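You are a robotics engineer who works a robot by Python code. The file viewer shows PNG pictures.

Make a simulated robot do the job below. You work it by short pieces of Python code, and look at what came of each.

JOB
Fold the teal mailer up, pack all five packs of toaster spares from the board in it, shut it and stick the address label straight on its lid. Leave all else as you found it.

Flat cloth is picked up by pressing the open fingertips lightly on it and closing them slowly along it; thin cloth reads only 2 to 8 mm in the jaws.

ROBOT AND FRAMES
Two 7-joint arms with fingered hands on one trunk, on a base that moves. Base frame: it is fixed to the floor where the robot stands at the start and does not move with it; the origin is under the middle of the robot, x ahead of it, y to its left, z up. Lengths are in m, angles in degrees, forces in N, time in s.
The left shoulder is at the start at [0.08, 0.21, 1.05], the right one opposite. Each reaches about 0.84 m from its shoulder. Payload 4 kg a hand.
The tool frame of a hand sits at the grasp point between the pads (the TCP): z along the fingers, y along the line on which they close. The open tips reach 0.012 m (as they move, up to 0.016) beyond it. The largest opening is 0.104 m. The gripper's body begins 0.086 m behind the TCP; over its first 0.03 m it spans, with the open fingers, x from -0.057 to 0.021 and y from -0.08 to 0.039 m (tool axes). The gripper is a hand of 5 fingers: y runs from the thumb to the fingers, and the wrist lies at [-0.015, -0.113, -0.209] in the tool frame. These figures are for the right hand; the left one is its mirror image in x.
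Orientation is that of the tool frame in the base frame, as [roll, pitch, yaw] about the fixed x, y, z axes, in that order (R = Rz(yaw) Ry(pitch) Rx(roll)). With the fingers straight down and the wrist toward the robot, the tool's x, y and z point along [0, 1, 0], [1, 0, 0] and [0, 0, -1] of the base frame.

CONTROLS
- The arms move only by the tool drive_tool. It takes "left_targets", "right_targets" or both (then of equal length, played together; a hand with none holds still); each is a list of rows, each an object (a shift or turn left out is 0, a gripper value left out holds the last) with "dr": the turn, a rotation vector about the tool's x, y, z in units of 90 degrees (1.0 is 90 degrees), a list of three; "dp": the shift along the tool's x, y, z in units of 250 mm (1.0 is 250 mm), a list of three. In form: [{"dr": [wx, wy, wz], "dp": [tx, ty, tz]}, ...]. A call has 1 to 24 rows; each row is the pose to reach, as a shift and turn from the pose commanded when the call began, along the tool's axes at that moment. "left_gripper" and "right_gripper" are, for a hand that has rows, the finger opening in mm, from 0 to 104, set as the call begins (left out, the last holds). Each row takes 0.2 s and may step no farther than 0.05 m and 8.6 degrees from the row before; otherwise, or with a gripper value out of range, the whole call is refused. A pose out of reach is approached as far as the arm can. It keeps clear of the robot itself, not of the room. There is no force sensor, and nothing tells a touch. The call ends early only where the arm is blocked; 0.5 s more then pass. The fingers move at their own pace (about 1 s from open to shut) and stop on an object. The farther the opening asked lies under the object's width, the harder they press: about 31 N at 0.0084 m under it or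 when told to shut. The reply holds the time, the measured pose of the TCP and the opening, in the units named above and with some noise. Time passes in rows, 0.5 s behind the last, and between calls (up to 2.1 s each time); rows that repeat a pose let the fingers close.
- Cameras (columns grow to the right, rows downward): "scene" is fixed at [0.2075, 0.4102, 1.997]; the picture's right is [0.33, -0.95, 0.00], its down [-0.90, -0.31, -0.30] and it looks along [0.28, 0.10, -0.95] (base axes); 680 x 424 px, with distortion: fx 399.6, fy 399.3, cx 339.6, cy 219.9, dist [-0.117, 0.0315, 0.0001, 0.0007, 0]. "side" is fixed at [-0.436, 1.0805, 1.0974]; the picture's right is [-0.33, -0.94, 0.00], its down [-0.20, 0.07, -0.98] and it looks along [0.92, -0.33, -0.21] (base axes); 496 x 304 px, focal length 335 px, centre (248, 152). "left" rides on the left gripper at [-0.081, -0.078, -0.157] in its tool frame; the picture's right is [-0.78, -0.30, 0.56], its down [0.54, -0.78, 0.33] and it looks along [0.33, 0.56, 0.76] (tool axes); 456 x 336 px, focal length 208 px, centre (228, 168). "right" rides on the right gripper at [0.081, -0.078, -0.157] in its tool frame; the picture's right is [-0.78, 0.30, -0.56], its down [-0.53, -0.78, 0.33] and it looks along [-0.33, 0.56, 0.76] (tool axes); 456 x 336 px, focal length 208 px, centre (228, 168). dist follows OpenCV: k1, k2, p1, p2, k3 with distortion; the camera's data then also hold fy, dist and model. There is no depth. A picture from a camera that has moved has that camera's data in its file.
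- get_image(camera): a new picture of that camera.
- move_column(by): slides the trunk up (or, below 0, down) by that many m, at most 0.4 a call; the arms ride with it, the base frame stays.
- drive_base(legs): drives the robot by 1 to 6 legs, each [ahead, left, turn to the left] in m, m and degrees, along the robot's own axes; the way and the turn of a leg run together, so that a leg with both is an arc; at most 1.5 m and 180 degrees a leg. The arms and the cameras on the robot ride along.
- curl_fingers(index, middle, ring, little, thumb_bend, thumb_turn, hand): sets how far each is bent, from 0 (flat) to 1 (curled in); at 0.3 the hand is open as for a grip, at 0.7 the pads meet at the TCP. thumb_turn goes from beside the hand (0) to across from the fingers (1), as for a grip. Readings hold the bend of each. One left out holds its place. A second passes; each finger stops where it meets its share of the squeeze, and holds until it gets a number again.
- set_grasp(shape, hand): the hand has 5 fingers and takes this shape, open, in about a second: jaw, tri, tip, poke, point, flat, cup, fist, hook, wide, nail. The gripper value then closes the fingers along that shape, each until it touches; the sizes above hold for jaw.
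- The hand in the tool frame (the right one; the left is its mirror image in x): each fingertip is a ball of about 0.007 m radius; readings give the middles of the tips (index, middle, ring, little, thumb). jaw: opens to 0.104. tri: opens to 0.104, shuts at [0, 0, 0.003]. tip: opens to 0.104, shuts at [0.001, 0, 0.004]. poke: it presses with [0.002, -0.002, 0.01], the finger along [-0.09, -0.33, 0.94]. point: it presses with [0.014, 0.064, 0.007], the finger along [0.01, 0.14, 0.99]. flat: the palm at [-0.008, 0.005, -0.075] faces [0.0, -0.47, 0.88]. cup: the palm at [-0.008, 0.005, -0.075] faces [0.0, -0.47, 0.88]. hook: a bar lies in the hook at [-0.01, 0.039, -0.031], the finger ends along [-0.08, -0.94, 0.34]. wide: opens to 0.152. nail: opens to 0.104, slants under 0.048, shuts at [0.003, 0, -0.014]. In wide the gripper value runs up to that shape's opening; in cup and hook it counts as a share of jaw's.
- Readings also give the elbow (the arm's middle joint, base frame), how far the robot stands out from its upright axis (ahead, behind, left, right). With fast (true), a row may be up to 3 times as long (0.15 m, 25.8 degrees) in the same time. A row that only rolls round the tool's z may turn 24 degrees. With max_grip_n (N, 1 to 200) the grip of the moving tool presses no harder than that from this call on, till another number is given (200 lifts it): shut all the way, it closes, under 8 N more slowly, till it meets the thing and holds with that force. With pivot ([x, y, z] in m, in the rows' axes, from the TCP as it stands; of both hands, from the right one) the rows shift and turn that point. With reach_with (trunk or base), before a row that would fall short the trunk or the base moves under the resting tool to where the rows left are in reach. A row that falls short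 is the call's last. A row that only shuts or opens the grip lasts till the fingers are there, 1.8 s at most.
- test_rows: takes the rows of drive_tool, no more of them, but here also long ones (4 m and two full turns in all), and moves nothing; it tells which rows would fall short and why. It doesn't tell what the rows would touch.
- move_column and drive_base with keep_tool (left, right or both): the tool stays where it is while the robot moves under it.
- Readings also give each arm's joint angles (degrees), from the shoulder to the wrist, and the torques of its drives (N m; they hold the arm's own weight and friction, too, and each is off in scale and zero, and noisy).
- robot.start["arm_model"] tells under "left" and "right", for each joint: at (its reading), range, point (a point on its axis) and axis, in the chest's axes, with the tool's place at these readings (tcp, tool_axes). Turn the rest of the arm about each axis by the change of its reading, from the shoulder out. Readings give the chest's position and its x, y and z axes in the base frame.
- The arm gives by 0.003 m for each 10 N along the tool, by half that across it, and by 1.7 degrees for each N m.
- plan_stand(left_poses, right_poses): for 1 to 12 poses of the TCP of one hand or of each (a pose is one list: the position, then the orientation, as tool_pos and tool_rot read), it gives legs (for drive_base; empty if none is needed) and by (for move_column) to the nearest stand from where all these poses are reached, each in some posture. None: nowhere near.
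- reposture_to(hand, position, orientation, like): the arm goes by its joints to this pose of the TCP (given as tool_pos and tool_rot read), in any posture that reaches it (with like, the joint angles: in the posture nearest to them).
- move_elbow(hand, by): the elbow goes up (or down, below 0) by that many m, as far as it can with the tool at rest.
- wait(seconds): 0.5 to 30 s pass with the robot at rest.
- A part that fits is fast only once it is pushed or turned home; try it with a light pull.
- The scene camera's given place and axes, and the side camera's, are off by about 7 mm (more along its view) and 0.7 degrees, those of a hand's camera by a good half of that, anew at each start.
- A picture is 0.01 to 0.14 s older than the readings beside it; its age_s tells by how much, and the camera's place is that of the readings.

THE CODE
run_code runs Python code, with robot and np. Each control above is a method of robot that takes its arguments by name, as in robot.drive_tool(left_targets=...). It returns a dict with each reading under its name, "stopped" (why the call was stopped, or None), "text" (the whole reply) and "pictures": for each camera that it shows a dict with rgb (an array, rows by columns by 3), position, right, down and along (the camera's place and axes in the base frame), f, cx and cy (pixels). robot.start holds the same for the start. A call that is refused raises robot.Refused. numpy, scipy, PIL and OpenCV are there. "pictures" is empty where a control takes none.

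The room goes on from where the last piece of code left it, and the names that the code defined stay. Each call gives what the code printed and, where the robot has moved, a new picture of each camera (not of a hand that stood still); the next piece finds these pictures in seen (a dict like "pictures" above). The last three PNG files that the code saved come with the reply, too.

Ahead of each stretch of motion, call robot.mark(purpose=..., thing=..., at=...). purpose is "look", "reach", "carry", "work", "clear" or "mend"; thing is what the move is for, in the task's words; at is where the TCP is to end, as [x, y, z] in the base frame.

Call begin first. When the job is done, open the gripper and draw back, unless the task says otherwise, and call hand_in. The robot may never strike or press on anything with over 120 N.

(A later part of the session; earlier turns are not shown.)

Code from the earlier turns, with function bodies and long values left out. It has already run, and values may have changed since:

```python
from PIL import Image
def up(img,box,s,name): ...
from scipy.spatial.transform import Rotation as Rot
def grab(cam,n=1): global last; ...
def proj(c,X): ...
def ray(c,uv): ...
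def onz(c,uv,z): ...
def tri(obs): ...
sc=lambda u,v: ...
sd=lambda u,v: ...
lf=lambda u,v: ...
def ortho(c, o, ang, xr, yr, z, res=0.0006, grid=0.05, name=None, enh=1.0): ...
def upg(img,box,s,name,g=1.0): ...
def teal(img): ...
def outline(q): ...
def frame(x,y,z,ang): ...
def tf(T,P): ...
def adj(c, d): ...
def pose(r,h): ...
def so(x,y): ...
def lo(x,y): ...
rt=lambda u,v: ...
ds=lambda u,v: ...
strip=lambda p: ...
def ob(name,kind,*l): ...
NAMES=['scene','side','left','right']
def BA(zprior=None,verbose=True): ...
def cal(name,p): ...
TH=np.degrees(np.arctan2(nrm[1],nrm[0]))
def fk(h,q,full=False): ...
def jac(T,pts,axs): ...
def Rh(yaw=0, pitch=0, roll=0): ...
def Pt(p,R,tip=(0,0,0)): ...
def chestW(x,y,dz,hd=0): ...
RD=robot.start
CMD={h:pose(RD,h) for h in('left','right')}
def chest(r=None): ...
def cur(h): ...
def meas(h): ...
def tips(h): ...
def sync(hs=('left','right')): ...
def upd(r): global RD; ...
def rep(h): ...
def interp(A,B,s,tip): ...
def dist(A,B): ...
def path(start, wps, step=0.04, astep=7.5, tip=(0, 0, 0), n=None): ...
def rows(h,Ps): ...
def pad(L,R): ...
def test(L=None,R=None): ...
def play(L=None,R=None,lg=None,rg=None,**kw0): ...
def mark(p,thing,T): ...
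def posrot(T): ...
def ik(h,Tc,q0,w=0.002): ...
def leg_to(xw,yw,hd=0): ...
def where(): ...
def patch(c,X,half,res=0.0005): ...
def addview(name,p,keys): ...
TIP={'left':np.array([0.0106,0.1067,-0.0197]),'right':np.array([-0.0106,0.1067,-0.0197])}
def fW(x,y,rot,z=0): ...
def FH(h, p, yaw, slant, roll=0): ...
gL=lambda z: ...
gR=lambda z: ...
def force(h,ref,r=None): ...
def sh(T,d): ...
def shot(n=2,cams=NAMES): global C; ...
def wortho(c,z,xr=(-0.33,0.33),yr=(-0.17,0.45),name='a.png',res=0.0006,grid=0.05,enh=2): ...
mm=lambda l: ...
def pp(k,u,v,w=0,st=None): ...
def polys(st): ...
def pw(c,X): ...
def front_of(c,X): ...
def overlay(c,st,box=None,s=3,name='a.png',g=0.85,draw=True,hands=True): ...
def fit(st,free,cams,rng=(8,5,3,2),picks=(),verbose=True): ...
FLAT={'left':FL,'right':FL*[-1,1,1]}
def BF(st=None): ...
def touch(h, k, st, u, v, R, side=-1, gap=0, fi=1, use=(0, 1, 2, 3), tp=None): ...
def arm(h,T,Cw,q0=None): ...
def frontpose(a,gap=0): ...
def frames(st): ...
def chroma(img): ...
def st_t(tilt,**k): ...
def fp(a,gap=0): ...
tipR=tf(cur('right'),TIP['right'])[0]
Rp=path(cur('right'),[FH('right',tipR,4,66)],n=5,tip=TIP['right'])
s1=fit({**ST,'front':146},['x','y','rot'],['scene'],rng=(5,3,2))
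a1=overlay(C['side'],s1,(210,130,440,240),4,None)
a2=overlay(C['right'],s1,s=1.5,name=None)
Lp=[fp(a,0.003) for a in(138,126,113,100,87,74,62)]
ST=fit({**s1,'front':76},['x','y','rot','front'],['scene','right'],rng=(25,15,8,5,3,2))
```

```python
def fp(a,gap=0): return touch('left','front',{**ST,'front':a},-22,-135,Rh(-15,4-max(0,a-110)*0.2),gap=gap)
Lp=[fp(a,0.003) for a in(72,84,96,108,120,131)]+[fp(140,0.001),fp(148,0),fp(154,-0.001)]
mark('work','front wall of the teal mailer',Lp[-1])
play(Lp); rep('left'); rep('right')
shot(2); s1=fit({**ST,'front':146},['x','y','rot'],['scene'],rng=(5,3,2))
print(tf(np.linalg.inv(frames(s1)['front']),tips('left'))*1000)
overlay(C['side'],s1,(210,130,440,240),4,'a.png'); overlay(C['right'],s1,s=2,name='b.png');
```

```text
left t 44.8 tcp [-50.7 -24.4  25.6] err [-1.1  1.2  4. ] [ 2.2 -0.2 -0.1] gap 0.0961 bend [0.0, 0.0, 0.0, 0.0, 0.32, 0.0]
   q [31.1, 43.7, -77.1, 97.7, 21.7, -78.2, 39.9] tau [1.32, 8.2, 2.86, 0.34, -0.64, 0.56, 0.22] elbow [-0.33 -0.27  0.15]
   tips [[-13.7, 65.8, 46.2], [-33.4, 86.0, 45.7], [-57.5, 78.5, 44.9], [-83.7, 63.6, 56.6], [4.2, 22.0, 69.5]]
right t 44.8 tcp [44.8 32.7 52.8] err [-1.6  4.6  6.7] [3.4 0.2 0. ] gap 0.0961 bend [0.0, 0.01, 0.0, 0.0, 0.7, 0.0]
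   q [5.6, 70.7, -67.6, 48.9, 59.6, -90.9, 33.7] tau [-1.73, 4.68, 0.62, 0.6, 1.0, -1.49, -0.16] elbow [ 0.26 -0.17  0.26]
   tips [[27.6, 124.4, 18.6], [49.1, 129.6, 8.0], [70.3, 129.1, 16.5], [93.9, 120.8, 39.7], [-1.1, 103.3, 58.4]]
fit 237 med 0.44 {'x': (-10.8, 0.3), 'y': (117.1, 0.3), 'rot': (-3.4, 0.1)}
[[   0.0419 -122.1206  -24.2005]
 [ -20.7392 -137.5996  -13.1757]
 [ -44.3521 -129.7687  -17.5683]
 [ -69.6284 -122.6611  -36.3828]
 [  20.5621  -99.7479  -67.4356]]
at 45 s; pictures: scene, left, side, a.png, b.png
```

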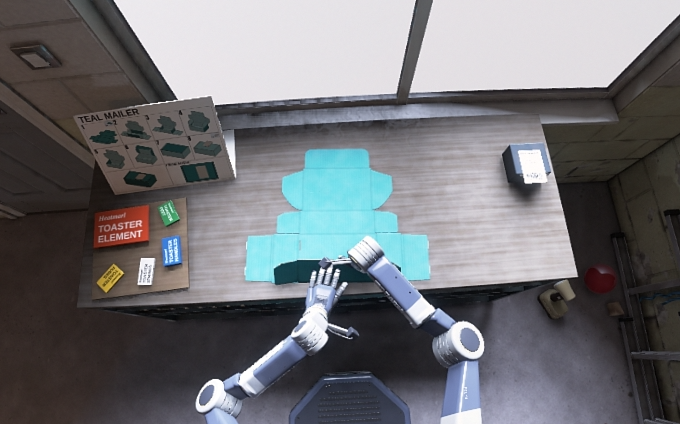

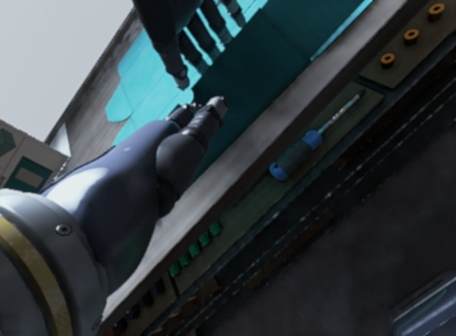

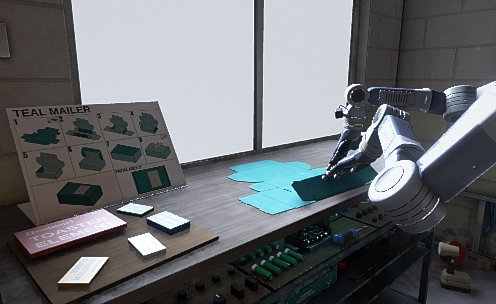

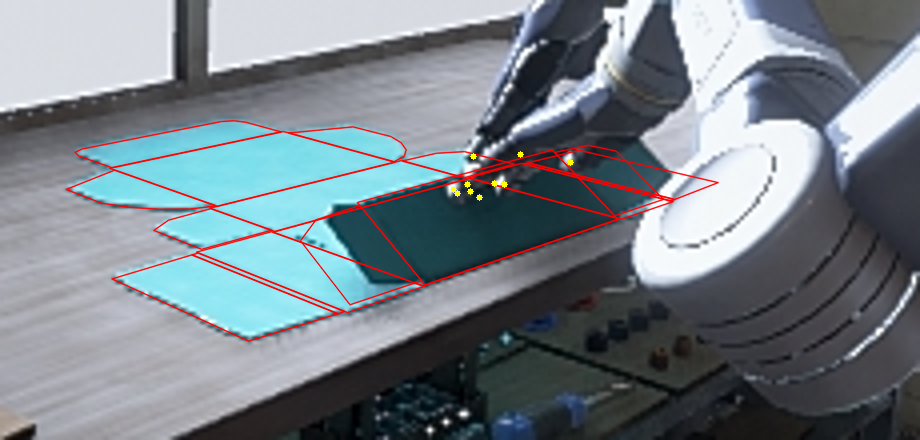

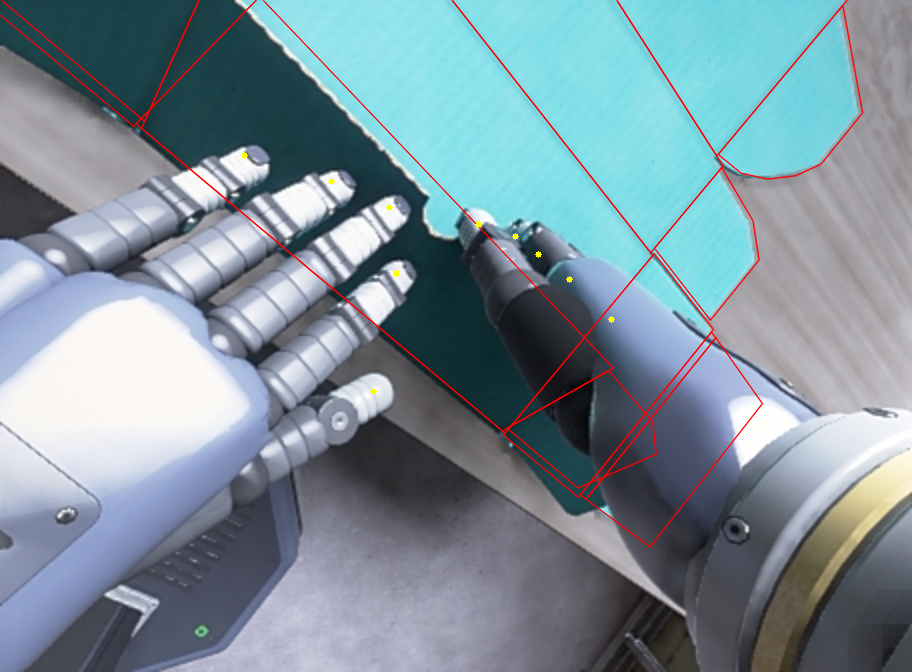

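```python
upg(C['right']['rgb'],(0,0,150,110),8,'c.png',0.7)
s1['front']=141
def fp(a,gap=0): return touch('left','front',{**s1,'front':a},-22,-135,Rh(-15,4-max(0,a-110)*0.2),gap=gap)
upd(robot.wait(seconds=3))
Lp=[fp(a,0.003) for a in(140,130,118,105,92,79,66,58)]
mark('clear','front wall of the teal mailer',Lp[-1])
play(Lp); rep('left'); rep('right')
shot(3); ST=fit({**s1,'front':72},['x','y','rot','front','efL','efR'],['scene','right'],rng=(25,15,8,5,3,2))
overlay(C['side'],ST,(210,130,440,240),5,'a.png'); overlay(C['right'],ST,s=2.5,name='b.png',g=1.2);
```

```text
left t 49.9 tcp [ -57.  -101.5   16.5] err [-0.5  0.6 -1. ] [0.4 0.2 0. ] gap 0.0961 bend [0.0, 0.0, 0.0, 0.01, 0.32, 0.0]
   q [54.4, 30.3, -100.5, 115.7, 3.2, -76.4, 42.7] tau [-0.08, 4.52, 2.63, 4.93, -0.54, 0.58, 0.13] elbow [-0.35 -0.36  0.11]
   tips [[-21.0, -14.3, 48.5], [-41.5, 2.3, 43.4], [-64.3, 0.0, 49.0], [-91.1, -17.6, 58.7], [-3.7, -60.6, 67.2]]
right t 49.9 tcp [44.4 32.5 54.1] err [-2.   4.4  8. ] [ 3.3  0.1 -0.1] gap 0.0961 bend [0.0, 0.0, 0.0, 0.0, 0.7, 0.0]
   q [5.7, 70.7, -67.7, 49.3, 59.6, -91.3, 34.1] tau [-0.84, 4.51, 0.71, 0.87, 0.48, -0.58, -0.09] elbow [ 0.26 -0.17  0.26]
   tips [[27.5, 124.2, 19.7], [49.3, 130.8, 9.2], [70.2, 128.8, 17.7], [93.6, 120.6, 41.0], [-1.3, 103.3, 59.5]]
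fit 342 med 0.34 {'x': (-11.1, 0.3), 'y': (116.9, 0.2), 'rot': (-3.6, 0.1), 'front': (81.4, 0.2), 'efL': (-3.3, 0.6), 'efR': (0.3, 1.1)}
at 50 s; pictures: scene, left, side, c.png, a.png, b.png
```

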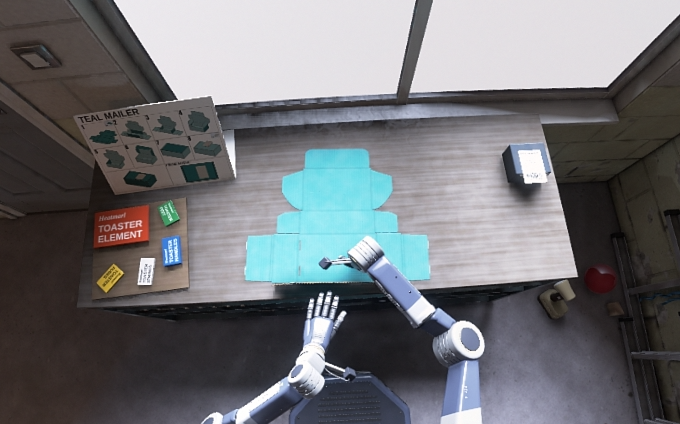

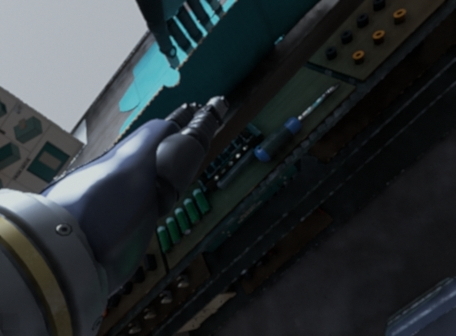

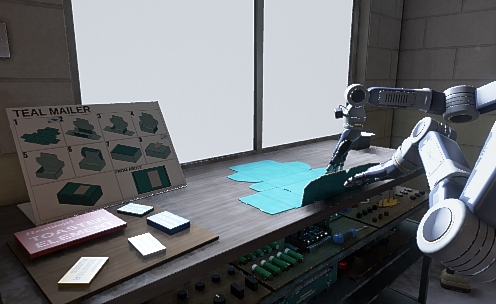

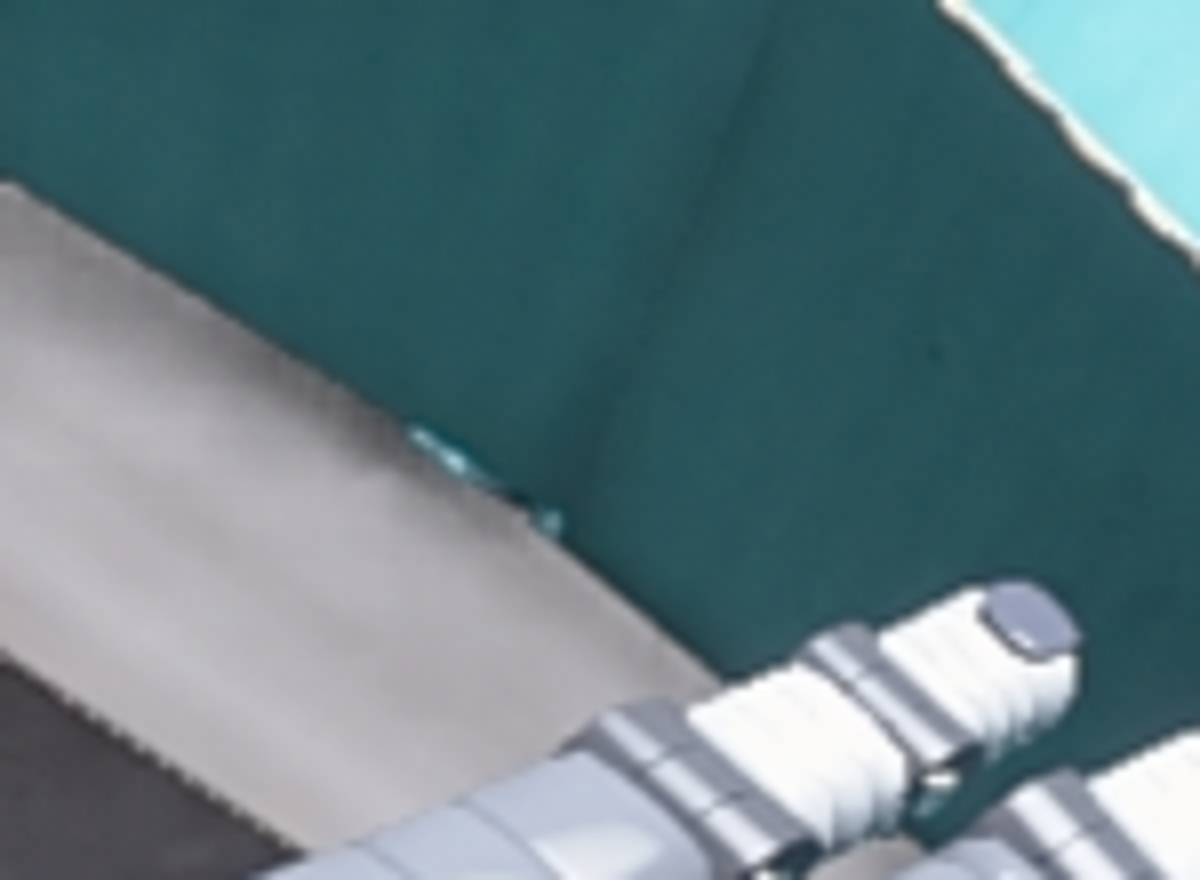

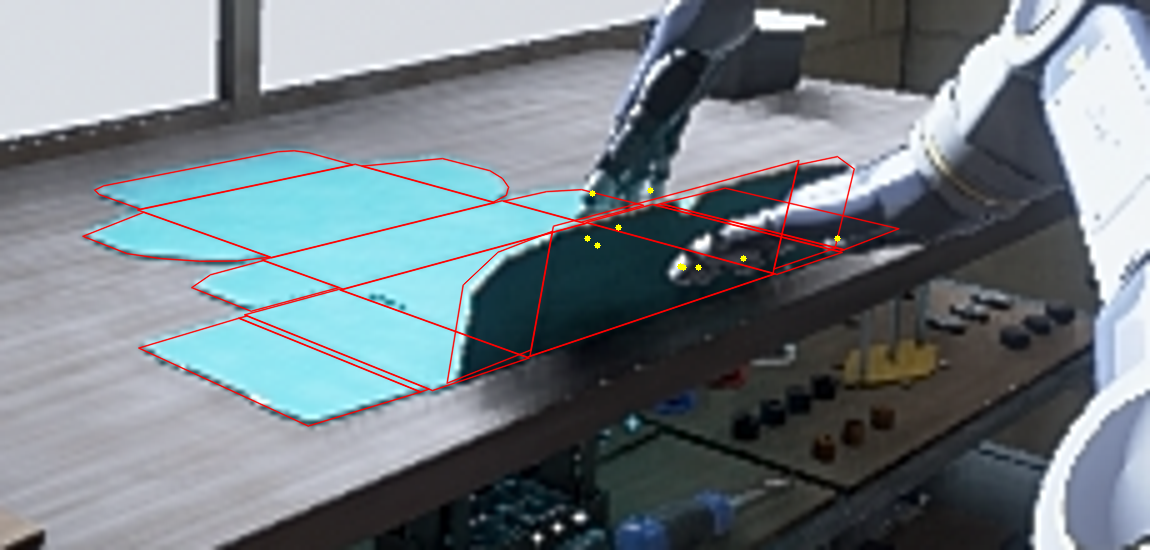

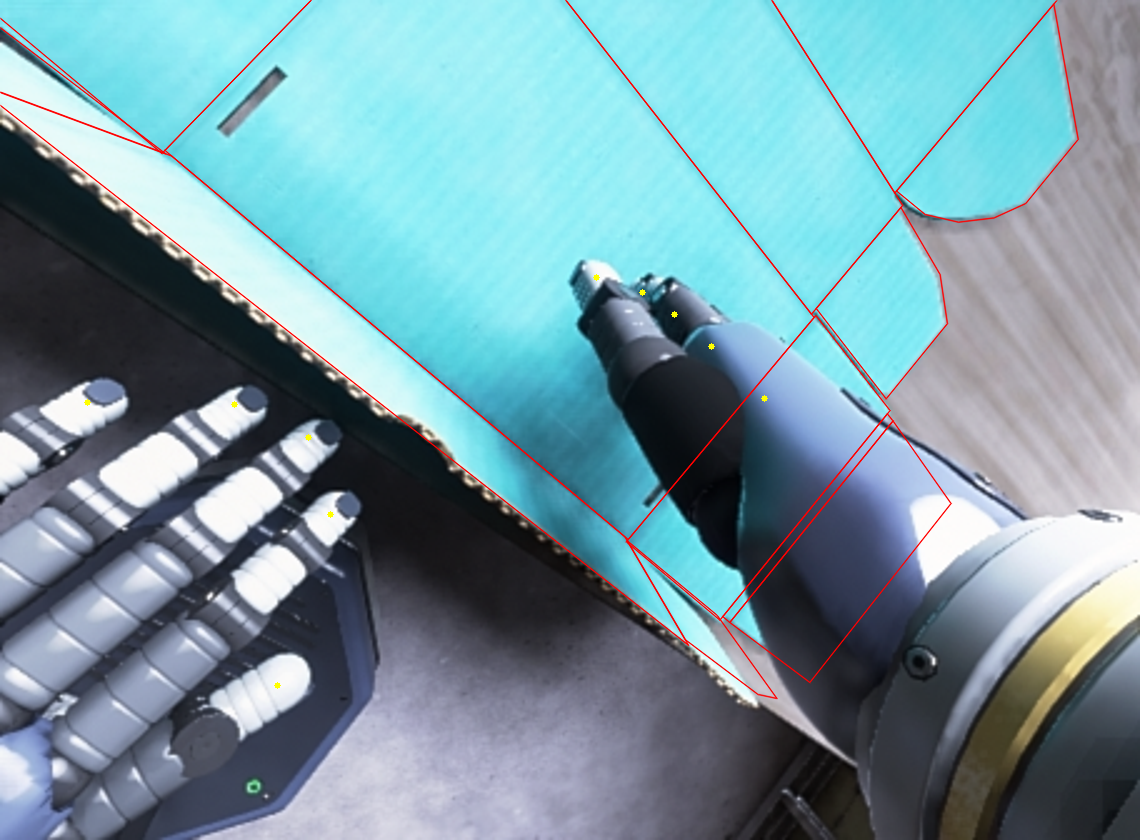

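```python
ST.update(front=80.5,efL=-4,efR=-4)
DY=0.134
top=pp('front',70,-156); print(top)
LA=Pt(top+[0,0.003,0.028],Rh(ST['rot'],4))
RA=FH('right',(0.225,0.243,0.07),82,16)
Cw=chestW(-0.005,-0.385,0.08,-1)
arm('left',LA,Cw); arm('left',sh(LA,(0,-0.03,0.05)),Cw); arm('left',Pt((0.06,0.04,0.003),Rh(0,0)),Cw); arm('right',RA,Cw); arm('right',FH('right',(0.075,0.243,0.01),82,16),Cw); arm('right',FH('right',(0.075,0.14,0.055),90,30),Cw)
hd=np.radians(-0.87); dv=np.array([-np.sin(hd),np.cos(hd),0])*DY
Rp=path(cur('right'),[(sh(cur('right'),(0.005,0.005,0.03)),0.02),FH('right',(0.16,0.13,0.08),45,42),sh(RA,-dv)],tip=TIP['right'])
Lp=path(cur('left'),[sh(cur('left'),(0.03,-0.01,0.08)),sh(LA,-dv)],n=len(Rp))
test(Lp,Rp); print(len(Rp))
for P in Rp: print(np.round(tf(P,FLAT['right'][[1,4]])*1000).tolist())
```

```text
[0.0532 0.0235 0.0792]
left [  6.  81. -97. 108.  39. -94. 100.] 0.0 elbow [-0.26 -0.01  0.33] wrist [ 0.03 -0.1   0.31]
left [  3.  93. -95. 113.  52. -96. 107.] 0.0 elbow [-0.24 -0.01  0.39] wrist [ 0.03 -0.13  0.36]
left [ -8.  26. -52.  94. -12. -92.  59.] 0.0 elbow [-0.21 -0.18  0.09] wrist [ 0.04 -0.07  0.21]
right [  27.   74.  -49.    2.   94.  -93. -113.] 0.0077 elbow [ 0.36 -0.07  0.27] wrist [0.47 0.2  0.21]
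right [ 22.  60. -54.  23.  97. -77. -98.] 0.0 elbow [ 0.32 -0.08  0.21] wrist [0.33 0.21 0.15]
right [ 43.  64. -76.  67.  93. -80. -72.] 0.0 elbow [ 0.41 -0.13  0.23] wrist [0.29 0.14 0.25]
right hand would fall short: row 14 (row 14: joint 4 at its end (1 is at the shoulder); short by 0.004 m and 1.0 degrees; the last pose is in reach with the trunk moved by -0.05 m; with reach_with the robot looks for a place from which the rows are in reach)
left fingertips at the last pose, as now bent (base frame): [[0.365, 0.397, 0.898], [0.367, 0.422, 0.892], [0.352, 0.44, 0.898], [0.322, 0.452, 0.907], [0.337, 0.356, 0.917]]
right fingertips at the last pose, as now bent (base frame): [[0.52, 0.287, 0.834], [0.538, 0.303, 0.83], [0.561, 0.3, 0.833], [0.589, 0.283, 0.841], [0.502, 0.238, 0.847]]
14
[[53.0, 128.0, 15.0], [3.0, 101.0, 68.0]]
[[62.0, 130.0, 30.0], [15.0, 99.0, 82.0]]
[[79.0, 130.0, 38.0], [36.0, 91.0, 90.0]]
[[95.0, 130.0, 47.0], [59.0, 84.0, 97.0]]
[[112.0, 130.0, 55.0], [82.0, 77.0, 103.0]]
[[128.0, 130.0, 64.0], [106.0, 71.0, 109.0]]
[[145.0, 130.0, 72.0], [130.0, 67.0, 115.0]]
[[161.0, 130.0, 80.0], [155.0, 63.0, 119.0]]
[[171.0, 126.0, 78.0], [175.0, 58.0, 115.0]]
[[181.0, 123.0, 77.0], [195.0, 54.0, 110.0]]
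[[192.0, 119.0, 75.0], [215.0, 52.0, 105.0]]
[[202.0, 116.0, 73.0], [234.0, 50.0, 99.0]]
[[213.0, 112.0, 72.0], [253.0, 50.0, 93.0]]
[[223.0, 109.0, 70.0], [271.0, 50.0, 86.0]]
at 50 s; pictures: scene, side
```

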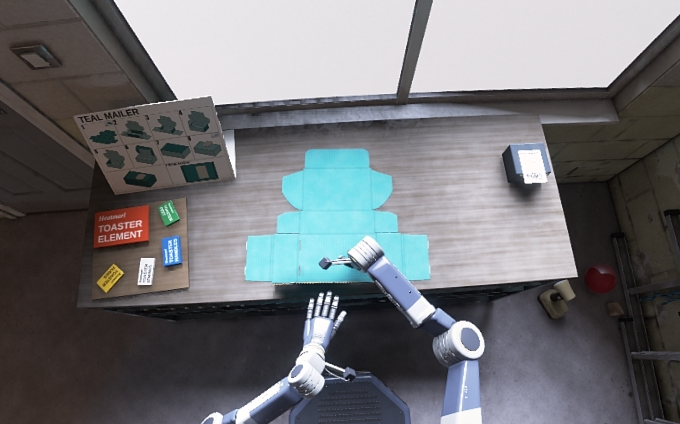

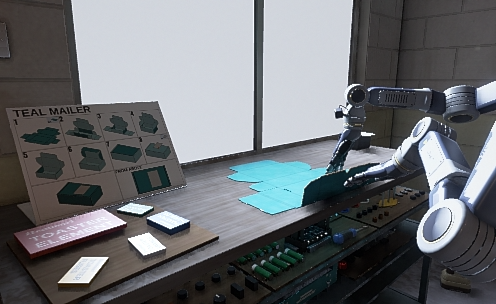

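```python
dv=np.array([0.105,0.145,0]); RA=FH('right',(0.225,0.243,0.095),82,18)
mark('reach','front wall of the teal mailer',LA)
upd(robot.set_grasp(shape='jaw',hand='left'))
Rp=path(cur('right'),[(sh(cur('right'),(0.005,0.008,0.03)),0.02),FH('right',(0.085,0.13,0.085),35,50),sh(RA,-dv)],tip=TIP['right'])
Lp=path(cur('left'),[sh(LA,-dv)],n=len(Rp))
play(Lp,Rp,lg=44); rep('left'); rep('right')
x,y,h=RD['robot x, y, heading']; d=Rot.from_euler('z',TH-h,degrees=True).apply([dv[1],-dv[0],0])
before={k:cur(k)@np.linalg.inv(meas(k)) for k in('left','right')}
def drive(leg,keep=None):
    # base move; the commanded poses ride along
    off={k:np.linalg.inv(pose(RD,k))@CMD[k] for k in('left','right')}
    kw={'keep_tool':keep} if keep else {}
    upd(robot.drive_base(legs=[[float(v) for v in leg]],**kw))
    for k in off:
        if keep not in(k,'both'): CMD[k]=pose(RD,k)@off[k]
    where()
drive([d[0],d[1],0]); rep('left'); rep('right')
```

```text
left t 54.9 tcp [ -51.3 -117.2  106.1] err [ 0.6  1.3 -1.1] [ 0.1  0.3 -0.1] gap 0.0447 bend [0.53, 0.53, 0.53, 0.53, 0.53, 1.0]
   q [27.4, 35.5, -76.5, 124.5, 3.0, -105.4, 53.8] tau [0.39, 6.41, 2.04, 3.12, -0.7, 0.45, 0.15] elbow [-0.31 -0.29  0.12]
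   tips [[-43.4, -88.4, 104.4], [-60.4, -87.0, 104.7], [-77.2, -85.9, 108.0], [-92.5, -84.0, 120.4], [-52.7, -146.8, 100.8]]
right t 54.9 tcp [217.6  74.9  57.7] err [-1.6  1.5  0.6] [ 0.2 -0.2  0.1] gap 0.0961 bend [0.0, 0.0, 0.0, 0.0, 0.7, 0.0]
   q [33.4, 63.7, -53.2, 41.2, 92.5, -86.7, -85.7] tau [-0.85, 11.94, 3.51, 5.43, 1.04, 0.03, -0.14] elbow [ 0.37 -0.23  0.23]
   tips [[126.8, 76.5, 98.1], [118.9, 100.0, 94.2], [130.0, 119.3, 97.9], [156.2, 138.8, 107.7], [163.7, 40.9, 113.2]]
robot in W [ 0.0974 -0.3761  0.    ] hd -0.97 chest z 1.1298
left t 57.0 tcp [ 54.7  24.7 106.4] err [ 0.6  1.3 -1.1] [ 0.1  0.3 -0.1] gap 0.0447 bend [0.53, 0.53, 0.53, 0.53, 0.53, 1.0]
   q [27.3, 35.6, -76.4, 124.6, 3.0, -105.5, 53.8] tau [0.65, 6.1, 1.74, 3.32, -0.74, 0.46, 0.17] elbow [-0.2  -0.15  0.12]
   tips [[62.5, 53.5, 104.7], [45.6, 54.9, 105.0], [28.7, 56.0, 108.3], [13.5, 57.9, 120.7], [53.3, -4.9, 101.1]]
right t 57.0 tcp [323.2 215.4  59. ] err [-1.6  1.5  0.6] [ 0.2 -0.2  0.1] gap 0.0961 bend [0.0, 0.0, 0.0, 0.0, 0.7, 0.0]
   q [33.4, 63.6, -53.1, 41.3, 92.5, -86.7, -85.6] tau [-0.26, 11.27, 3.18, 6.06, 0.89, -0.02, -0.07] elbow [ 0.47 -0.09  0.23]
   tips [[232.5, 217.0, 99.4], [224.6, 240.5, 95.5], [235.7, 259.9, 99.2], [261.9, 279.3, 109.0], [269.3, 181.5, 114.5]]
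at 57 s; pictures: scene, right, left, side
```

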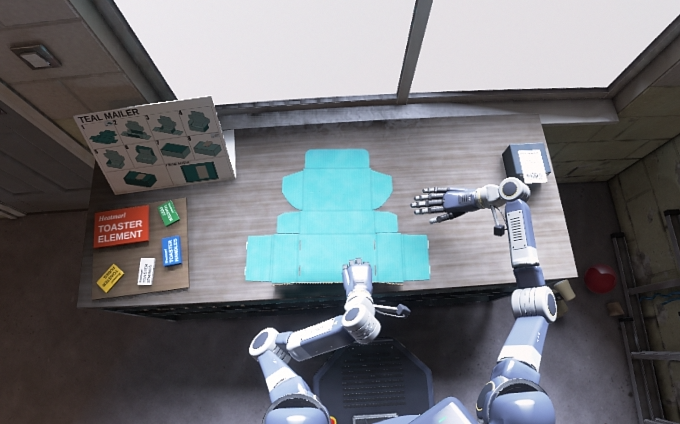

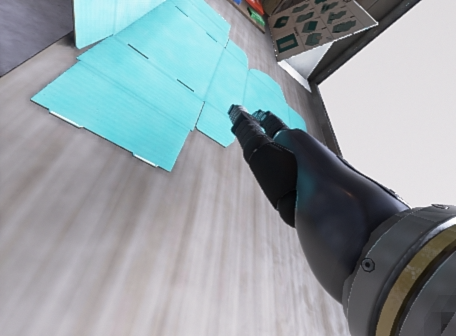

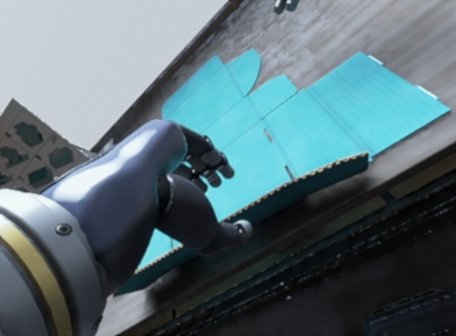

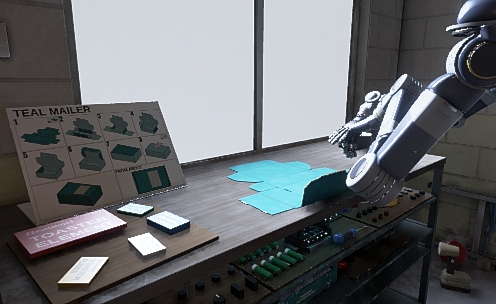

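```python
shot(2); ST=fit(ST,['x','y','rot','front','efL','efR'],['scene','left','right'],rng=(6,4,3,2))
G=Pt(pp('front',70,-133),Rh(ST['rot'],7))
mark('reach','front wall of the teal mailer',G)
play(path(cur('left'),[G],step=0.015),lg=24)
play([G],lg=0,max_grip_n=18); rep('left')
r=upd(robot.curl_fingers(hand='right',thumb_bend=1.0)); print(r['right_fingertips'],r['right_bend'])
shot(2); ST=fit(ST,['x','y','rot','front'],['scene','left','right'],rng=(6,4,3,2))
overlay(C['left'],ST,s=2,name='a.png'); overlay(C['scene'],ST,(230,130,560,340),3,'b.png');
```

```text
fit 511 med 0.48 {'x': (-10.4, 0.1), 'y': (117.0, 0.2), 'rot': (-3.6, 0.0), 'front': (81.3, 0.3), 'efL': (-5.8, 0.4), 'efR': (-4.1, 0.3)}
left t 60.2 tcp [55.3 28.5 57.5] err [1.2 0.4 0.9] [ 0.   0.4 -0.1] gap 0.0001 bend [0.7, 0.71, 0.71, 0.71, 0.68, 1.0]
   q [41.5, 28.1, -93.5, 121.0, -7.7, -92.3, 54.3] tau [0.72, 4.73, 1.63, 4.05, -0.8, 0.51, 0.18] elbow [-0.22 -0.2   0.11]
   tips [[61.0, 30.0, 53.7], [44.9, 34.3, 54.8], [27.2, 33.9, 57.1], [12.7, 32.1, 70.6], [54.7, 17.5, 53.0]]
[[0.0107, 0.0957, -0.0245], [-0.0115, 0.1059, -0.0187], [-0.0322, 0.0983, -0.0237], [-0.0551, 0.077, -0.0372], [0.0396, 0.0435, -0.0537]] [0.0, 0.0, 0.0, 0.0, 0.97, 0.0]
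fit 513 med 0.43 {'x': (-15.5, 0.2), 'y': (113.7, 0.2), 'rot': (0.6, 0.0), 'front': (80.4, 0.3)}
at 61 s; pictures: scene, right, left, side, a.png, b.png
```

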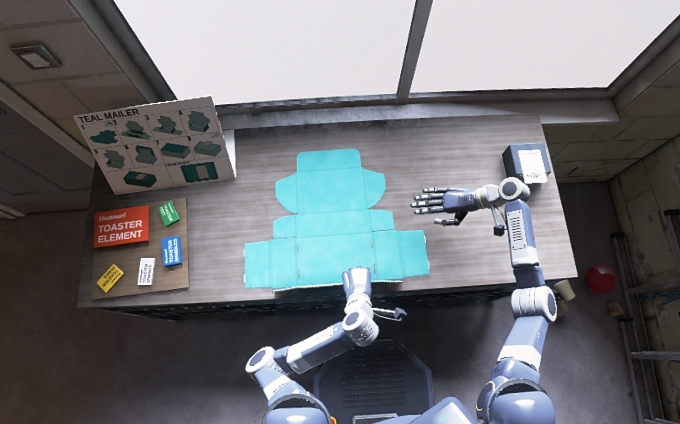

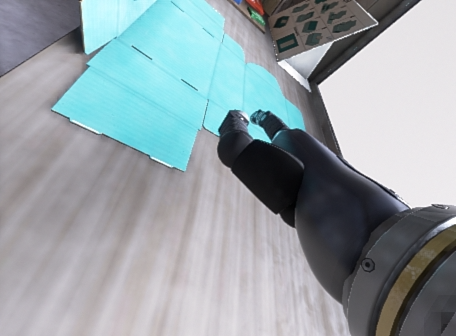

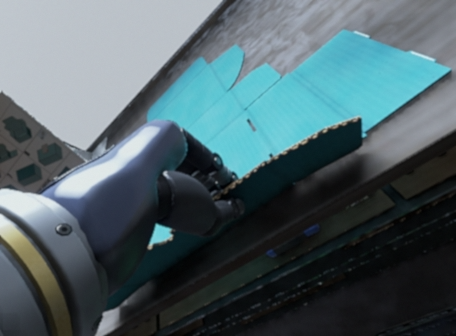

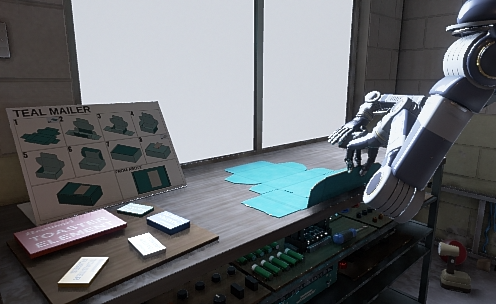

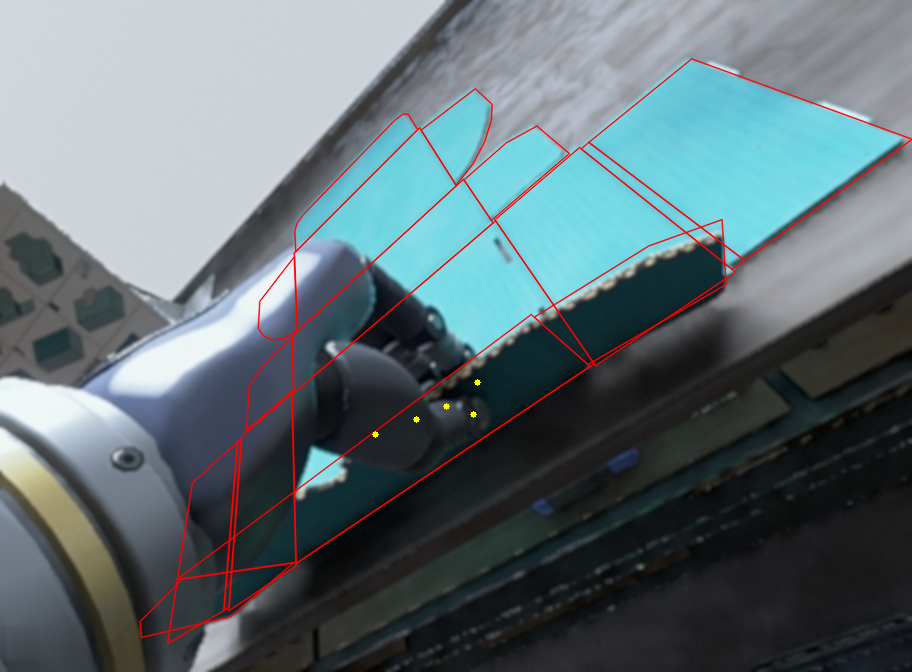

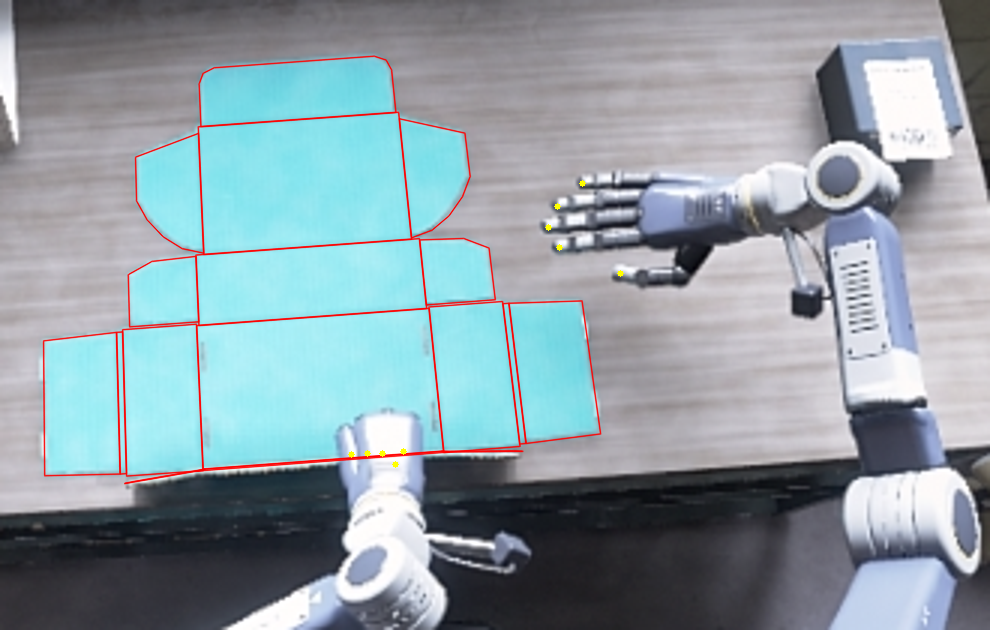

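```python
G1=sh(cur('left'),(0.005,-0.036,0.095))
Lp=path(cur('left'),[G1],step=0.016)
RB_=FH('right',(0.215,0.258,0.03),83,14)
Rp=path(cur('right'),[RB_],n=len(Lp),tip=TIP['right'])
test(Lp,Rp)
mark('work','teal mailer',G1)
upd(robot.set_grasp(shape='flat',hand='right'))
play(Lp,Rp); rep('left'); rep('right')
shot(2); s=dict(ST); s.update(tilt=-18,z=70,y=78,back=10,lid=5,x=-10)
ST2=fit(s,['x','y','z','rot','tilt','roll','back','lid','front'],NAMES,rng=(20,12,8,5,3,2))
overlay(C['right'],ST2,s=2,name='a.png'); overlay(C['scene'],ST2,(230,130,560,340),3,'b.png'); overlay(C['side'],ST2,(210,110,440,240),5,'c.png');
```

```text
every row is in reach
left fingertips at the last pose, as now bent (base frame): [[0.374, 0.401, 0.907], [0.366, 0.419, 0.907], [0.36, 0.434, 0.91], [0.352, 0.447, 0.923], [0.359, 0.404, 0.906]]
right fingertips at the last pose, as now bent (base frame): [[0.655, 0.354, 0.792], [0.673, 0.371, 0.788], [0.696, 0.368, 0.791], [0.725, 0.351, 0.799], [0.643, 0.291, 0.807]]
left t 64.7 tcp [ 58.1  -7.6 151.1] err [-1.   0.2 -0.5] [ 0.2  0.3 -0.3] gap 0.0001 bend [0.69, 0.71, 0.71, 0.72, 0.7, 1.0]
   q [22.3, 58.0, -82.7, 132.1, 19.7, -114.9, 77.6] tau [0.29, 7.69, 2.78, 1.3, -0.92, 0.07, 0.16] elbow [-0.22 -0.07  0.21]
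   tips [[60.1, -2.2, 148.2], [48.5, -2.1, 148.0], [31.2, -3.2, 151.7], [16.6, -5.7, 163.9], [56.5, -14.5, 148.3]]
right t 64.7 tcp [310.6 237.5 -14.7] err [-1.1  2.   0.2] [ 0.1 -0.4  0.1] gap 0.0961 bend [0.0, 0.0, 0.0, 0.0, 0.71, 0.0]
   q [20.2, 65.9, -48.3, 11.3, 96.0, -83.6, -106.3] tau [-0.49, 12.15, 1.6, 6.13, 0.9, -0.32, -0.09] elbow [ 0.42 -0.06  0.23]
   tips [[222.7, 237.2, 31.6], [214.2, 260.6, 28.4], [225.2, 280.1, 31.5], [251.6, 300.0, 39.7], [262.8, 202.8, 44.1]]
fit 614 med 0.34 {'x': (-19.6, 0.2), 'y': (58.4, 0.2), 'z': (75.1, 0.2), 'rot': (7.8, 0.1), 'tilt': (-11.1, 0.1), 'roll': (-2.6, 0.1), 'back': (-0.8, 0.4), 'lid': (2.2, 0.4), 'front': (166.2, 1.5)}
at 65 s; pictures: scene, right, left, side, a.png, b.png, c.png
```

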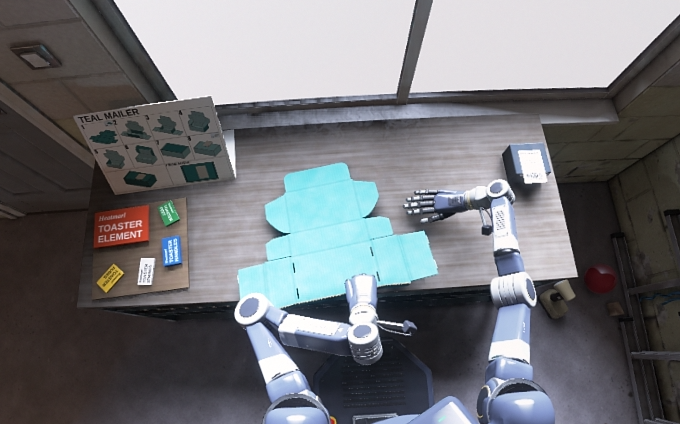

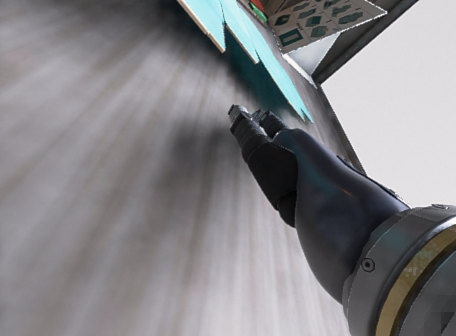

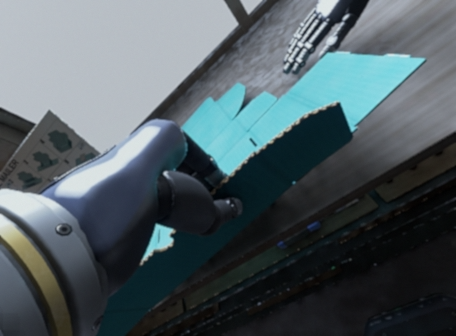

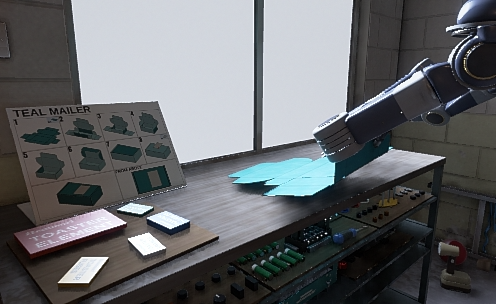

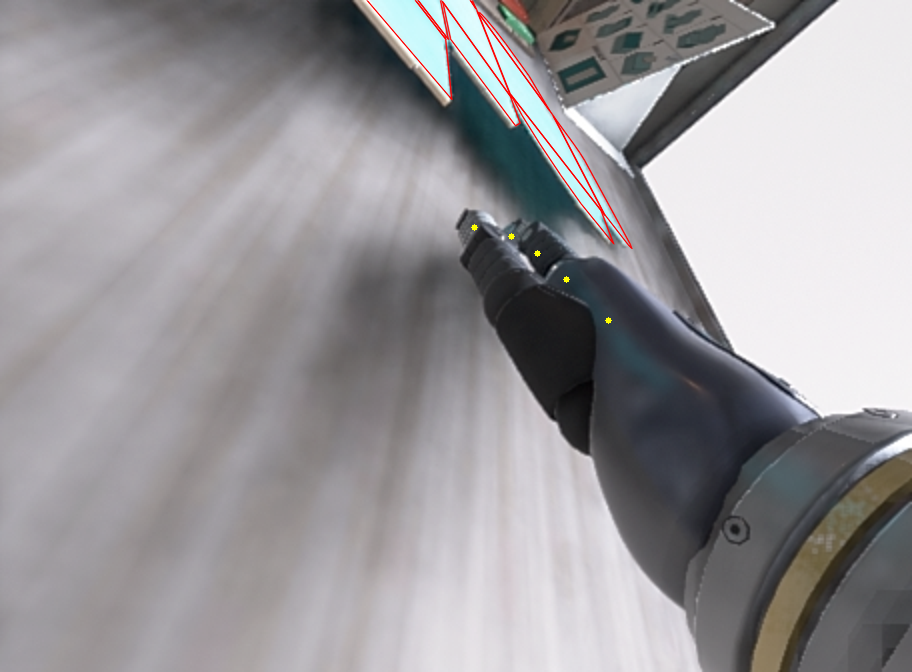

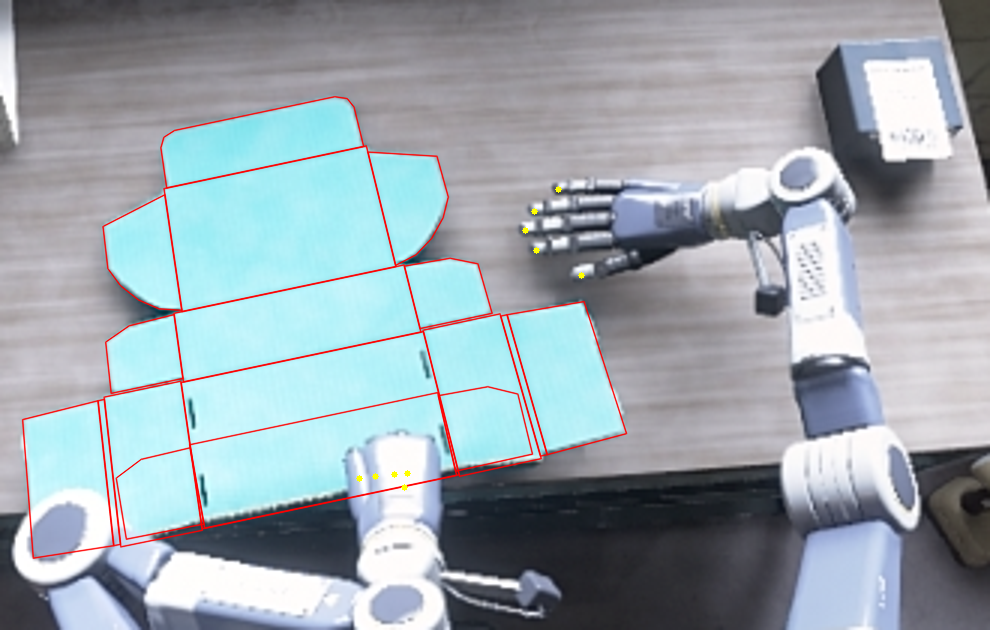

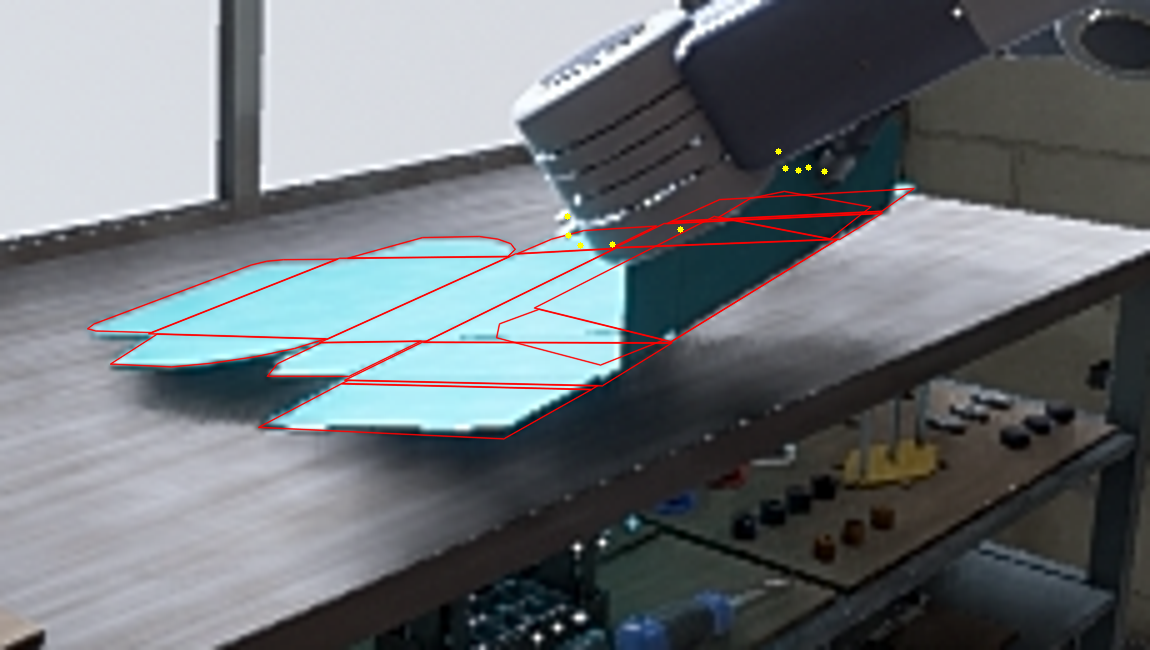

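```python
mark('work','teal mailer',cur('left'))
upd(robot.move_elbow(hand='left',by=0.09)); rep('left')
def rotabout(T,deg,p=None,ax='z'):
    p=T[:3,3] if p is None else np.array(p); R=Rot.from_euler(ax,deg,degrees=True).as_matrix(); M=np.eye(4); M[:3,:3]=R; M[:3,3]=p-R@p; return M@T
shot(1); ST2['front']=85; ST2=fit(ST2,['x','y','z','rot','tilt','roll','back','lid'],NAMES,rng=(12,8,5,3,2))
THB={h:FLAT[h][4] for h in FLAT}
def TH_(h,p,yaw,slant,roll=0): return Pt(p,Rh(yaw,28-slant,roll),THB[h])
Lp=path(cur('left'),[rotabout(cur('left'),-(ST2['rot']+1))],n=7)
RI=TH_('right',(0.215,0.19,0.018),81,7)
Rp=path(cur('right'),[RI],n=7,tip=TIP['right'])
test(Lp,Rp+[TH_('right',(0.08,0.195,0.018),81,7)]); print(tf(RI,FLAT['right'])*1000)
```

```text
left t 65.8 tcp [ 58.1  -7.7 150.9] err [-1.   0.1 -0.7] [ 0.3  0.3 -0.3] gap 0.0001 bend [0.69, 0.71, 0.72, 0.72, 0.7, 1.0]
   q [23.3, 76.0, -91.5, 132.1, 33.8, -106.6, 95.0] tau [0.82, 8.47, 3.55, 0.36, -0.92, -0.26, 0.11] elbow [-0.24 -0.04  0.3 ]
   tips [[60.2, -2.3, 148.0], [48.5, -2.2, 147.8], [30.5, -4.7, 151.8], [16.6, -5.8, 163.7], [57.8, -14.6, 146.9]]
fit 599 med 0.37 {'x': (-19.1, 0.3), 'y': (58.2, 0.2), 'z': (73.9, 0.3), 'rot': (7.9, 0.1), 'tilt': (-11.3, 0.2), 'roll': (-3.0, 0.1), 'back': (-0.1, 0.5), 'lid': (2.0, 0.5)}
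every row is in reach
left fingertips at the last pose, as now bent (base frame): [[0.373, 0.407, 0.907], [0.369, 0.419, 0.907], [0.363, 0.436, 0.91], [0.359, 0.449, 0.922], [0.36, 0.407, 0.906]]
right fingertips at the last pose, as now bent (base frame): [[0.58, 0.522, 0.77], [0.599, 0.538, 0.768], [0.621, 0.534, 0.77], [0.65, 0.516, 0.774], [0.563, 0.471, 0.776]]
[[174.9797 225.7001  11.5376]
 [166.5119 250.0242  10.5316]
 [180.6502 268.8442  11.3358]
 [209.0336 286.8254  12.58  ]
 [215.     190.      18.    ]]
at 66 s; pictures: scene, side
```

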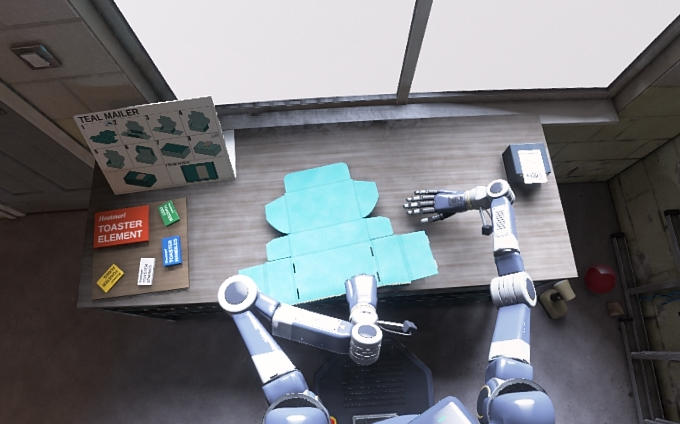

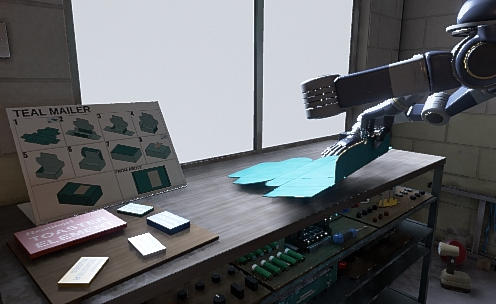

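```python
RI=TH_('right',(0.215,0.19,0.020),81,7)
Rp=path(cur('right'),[RI],n=7,tip=TIP['right'])
mark('reach','back wall of the teal mailer',TH_('right',(0.08,0.195,0.02),81,7))
play(Lp,Rp); rep('left'); rep('right')
shot(2); ST2.update(rot=0,x=-9,y=68); ST2=fit(ST2,['x','y','z','rot','tilt','roll','back','lid'],NAMES,rng=(20,12,8,5,3,2))
overlay(C['right'],ST2,s=2,name='a.png'); overlay(C['scene'],ST2,(230,130,560,340),3,'b.png'); overlay(C['side'],ST2,(210,110,440,240),5,'c.png');
print(pp('back',100,136,st=ST2),pp('wR',183,222,st=ST2),pp('ebR',194,138,st=ST2))
```

```text
left t 67.7 tcp [ 58.6  -7.8 151.4] err [-0.5  0.  -0.2] [ 0.1  0.3 -0.2] gap 0.0001 bend [0.68, 0.71, 0.71, 0.72, 0.69, 1.0]
   q [29.9, 77.4, -92.6, 133.9, 34.7, -96.4, 86.3] tau [0.77, 9.22, 3.76, 0.31, -0.91, 0.0, 0.12] elbow [-0.27 -0.05  0.31]
   tips [[67.7, -4.4, 147.5], [48.9, -2.2, 148.1], [30.9, -0.6, 151.5], [16.1, 0.9, 163.3], [57.8, -15.2, 147.4]]
right t 67.7 tcp [253.3 226.6 -43.6] err [-2.9  1.5  0.5] [-0.1 -0.1  0.5] gap 0.0961 bend [0.0, 0.0, 0.0, 0.0, 0.71, 0.0]
   q [18.8, 57.9, -44.1, 16.1, 98.4, -78.9, -106.8] tau [-1.06, 12.0, 2.04, 6.19, 1.02, -0.34, -0.13] elbow [ 0.41 -0.07  0.2 ]
   tips [[172.0, 228.0, 13.5], [163.8, 251.6, 11.6], [175.6, 270.8, 13.6], [203.4, 289.8, 18.5], [212.3, 192.3, 20.4]]
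fit 707 med 0.32 {'x': (-1.5, 0.3), 'y': (73.5, 0.2), 'z': (74.9, 0.3), 'rot': (-4.8, 0.1), 'tilt': (-10.5, 0.2), 'roll': (-3.4, 0.1), 'back': (-4.7, 0.5), 'lid': (7.1, 0.3)}
[0.1108 0.1971 0.0516] [0.2013 0.2745 0.0422] [0.2045 0.1912 0.0567]
at 68 s; pictures: scene, right, left, side, a.png, b.png, c.png
```

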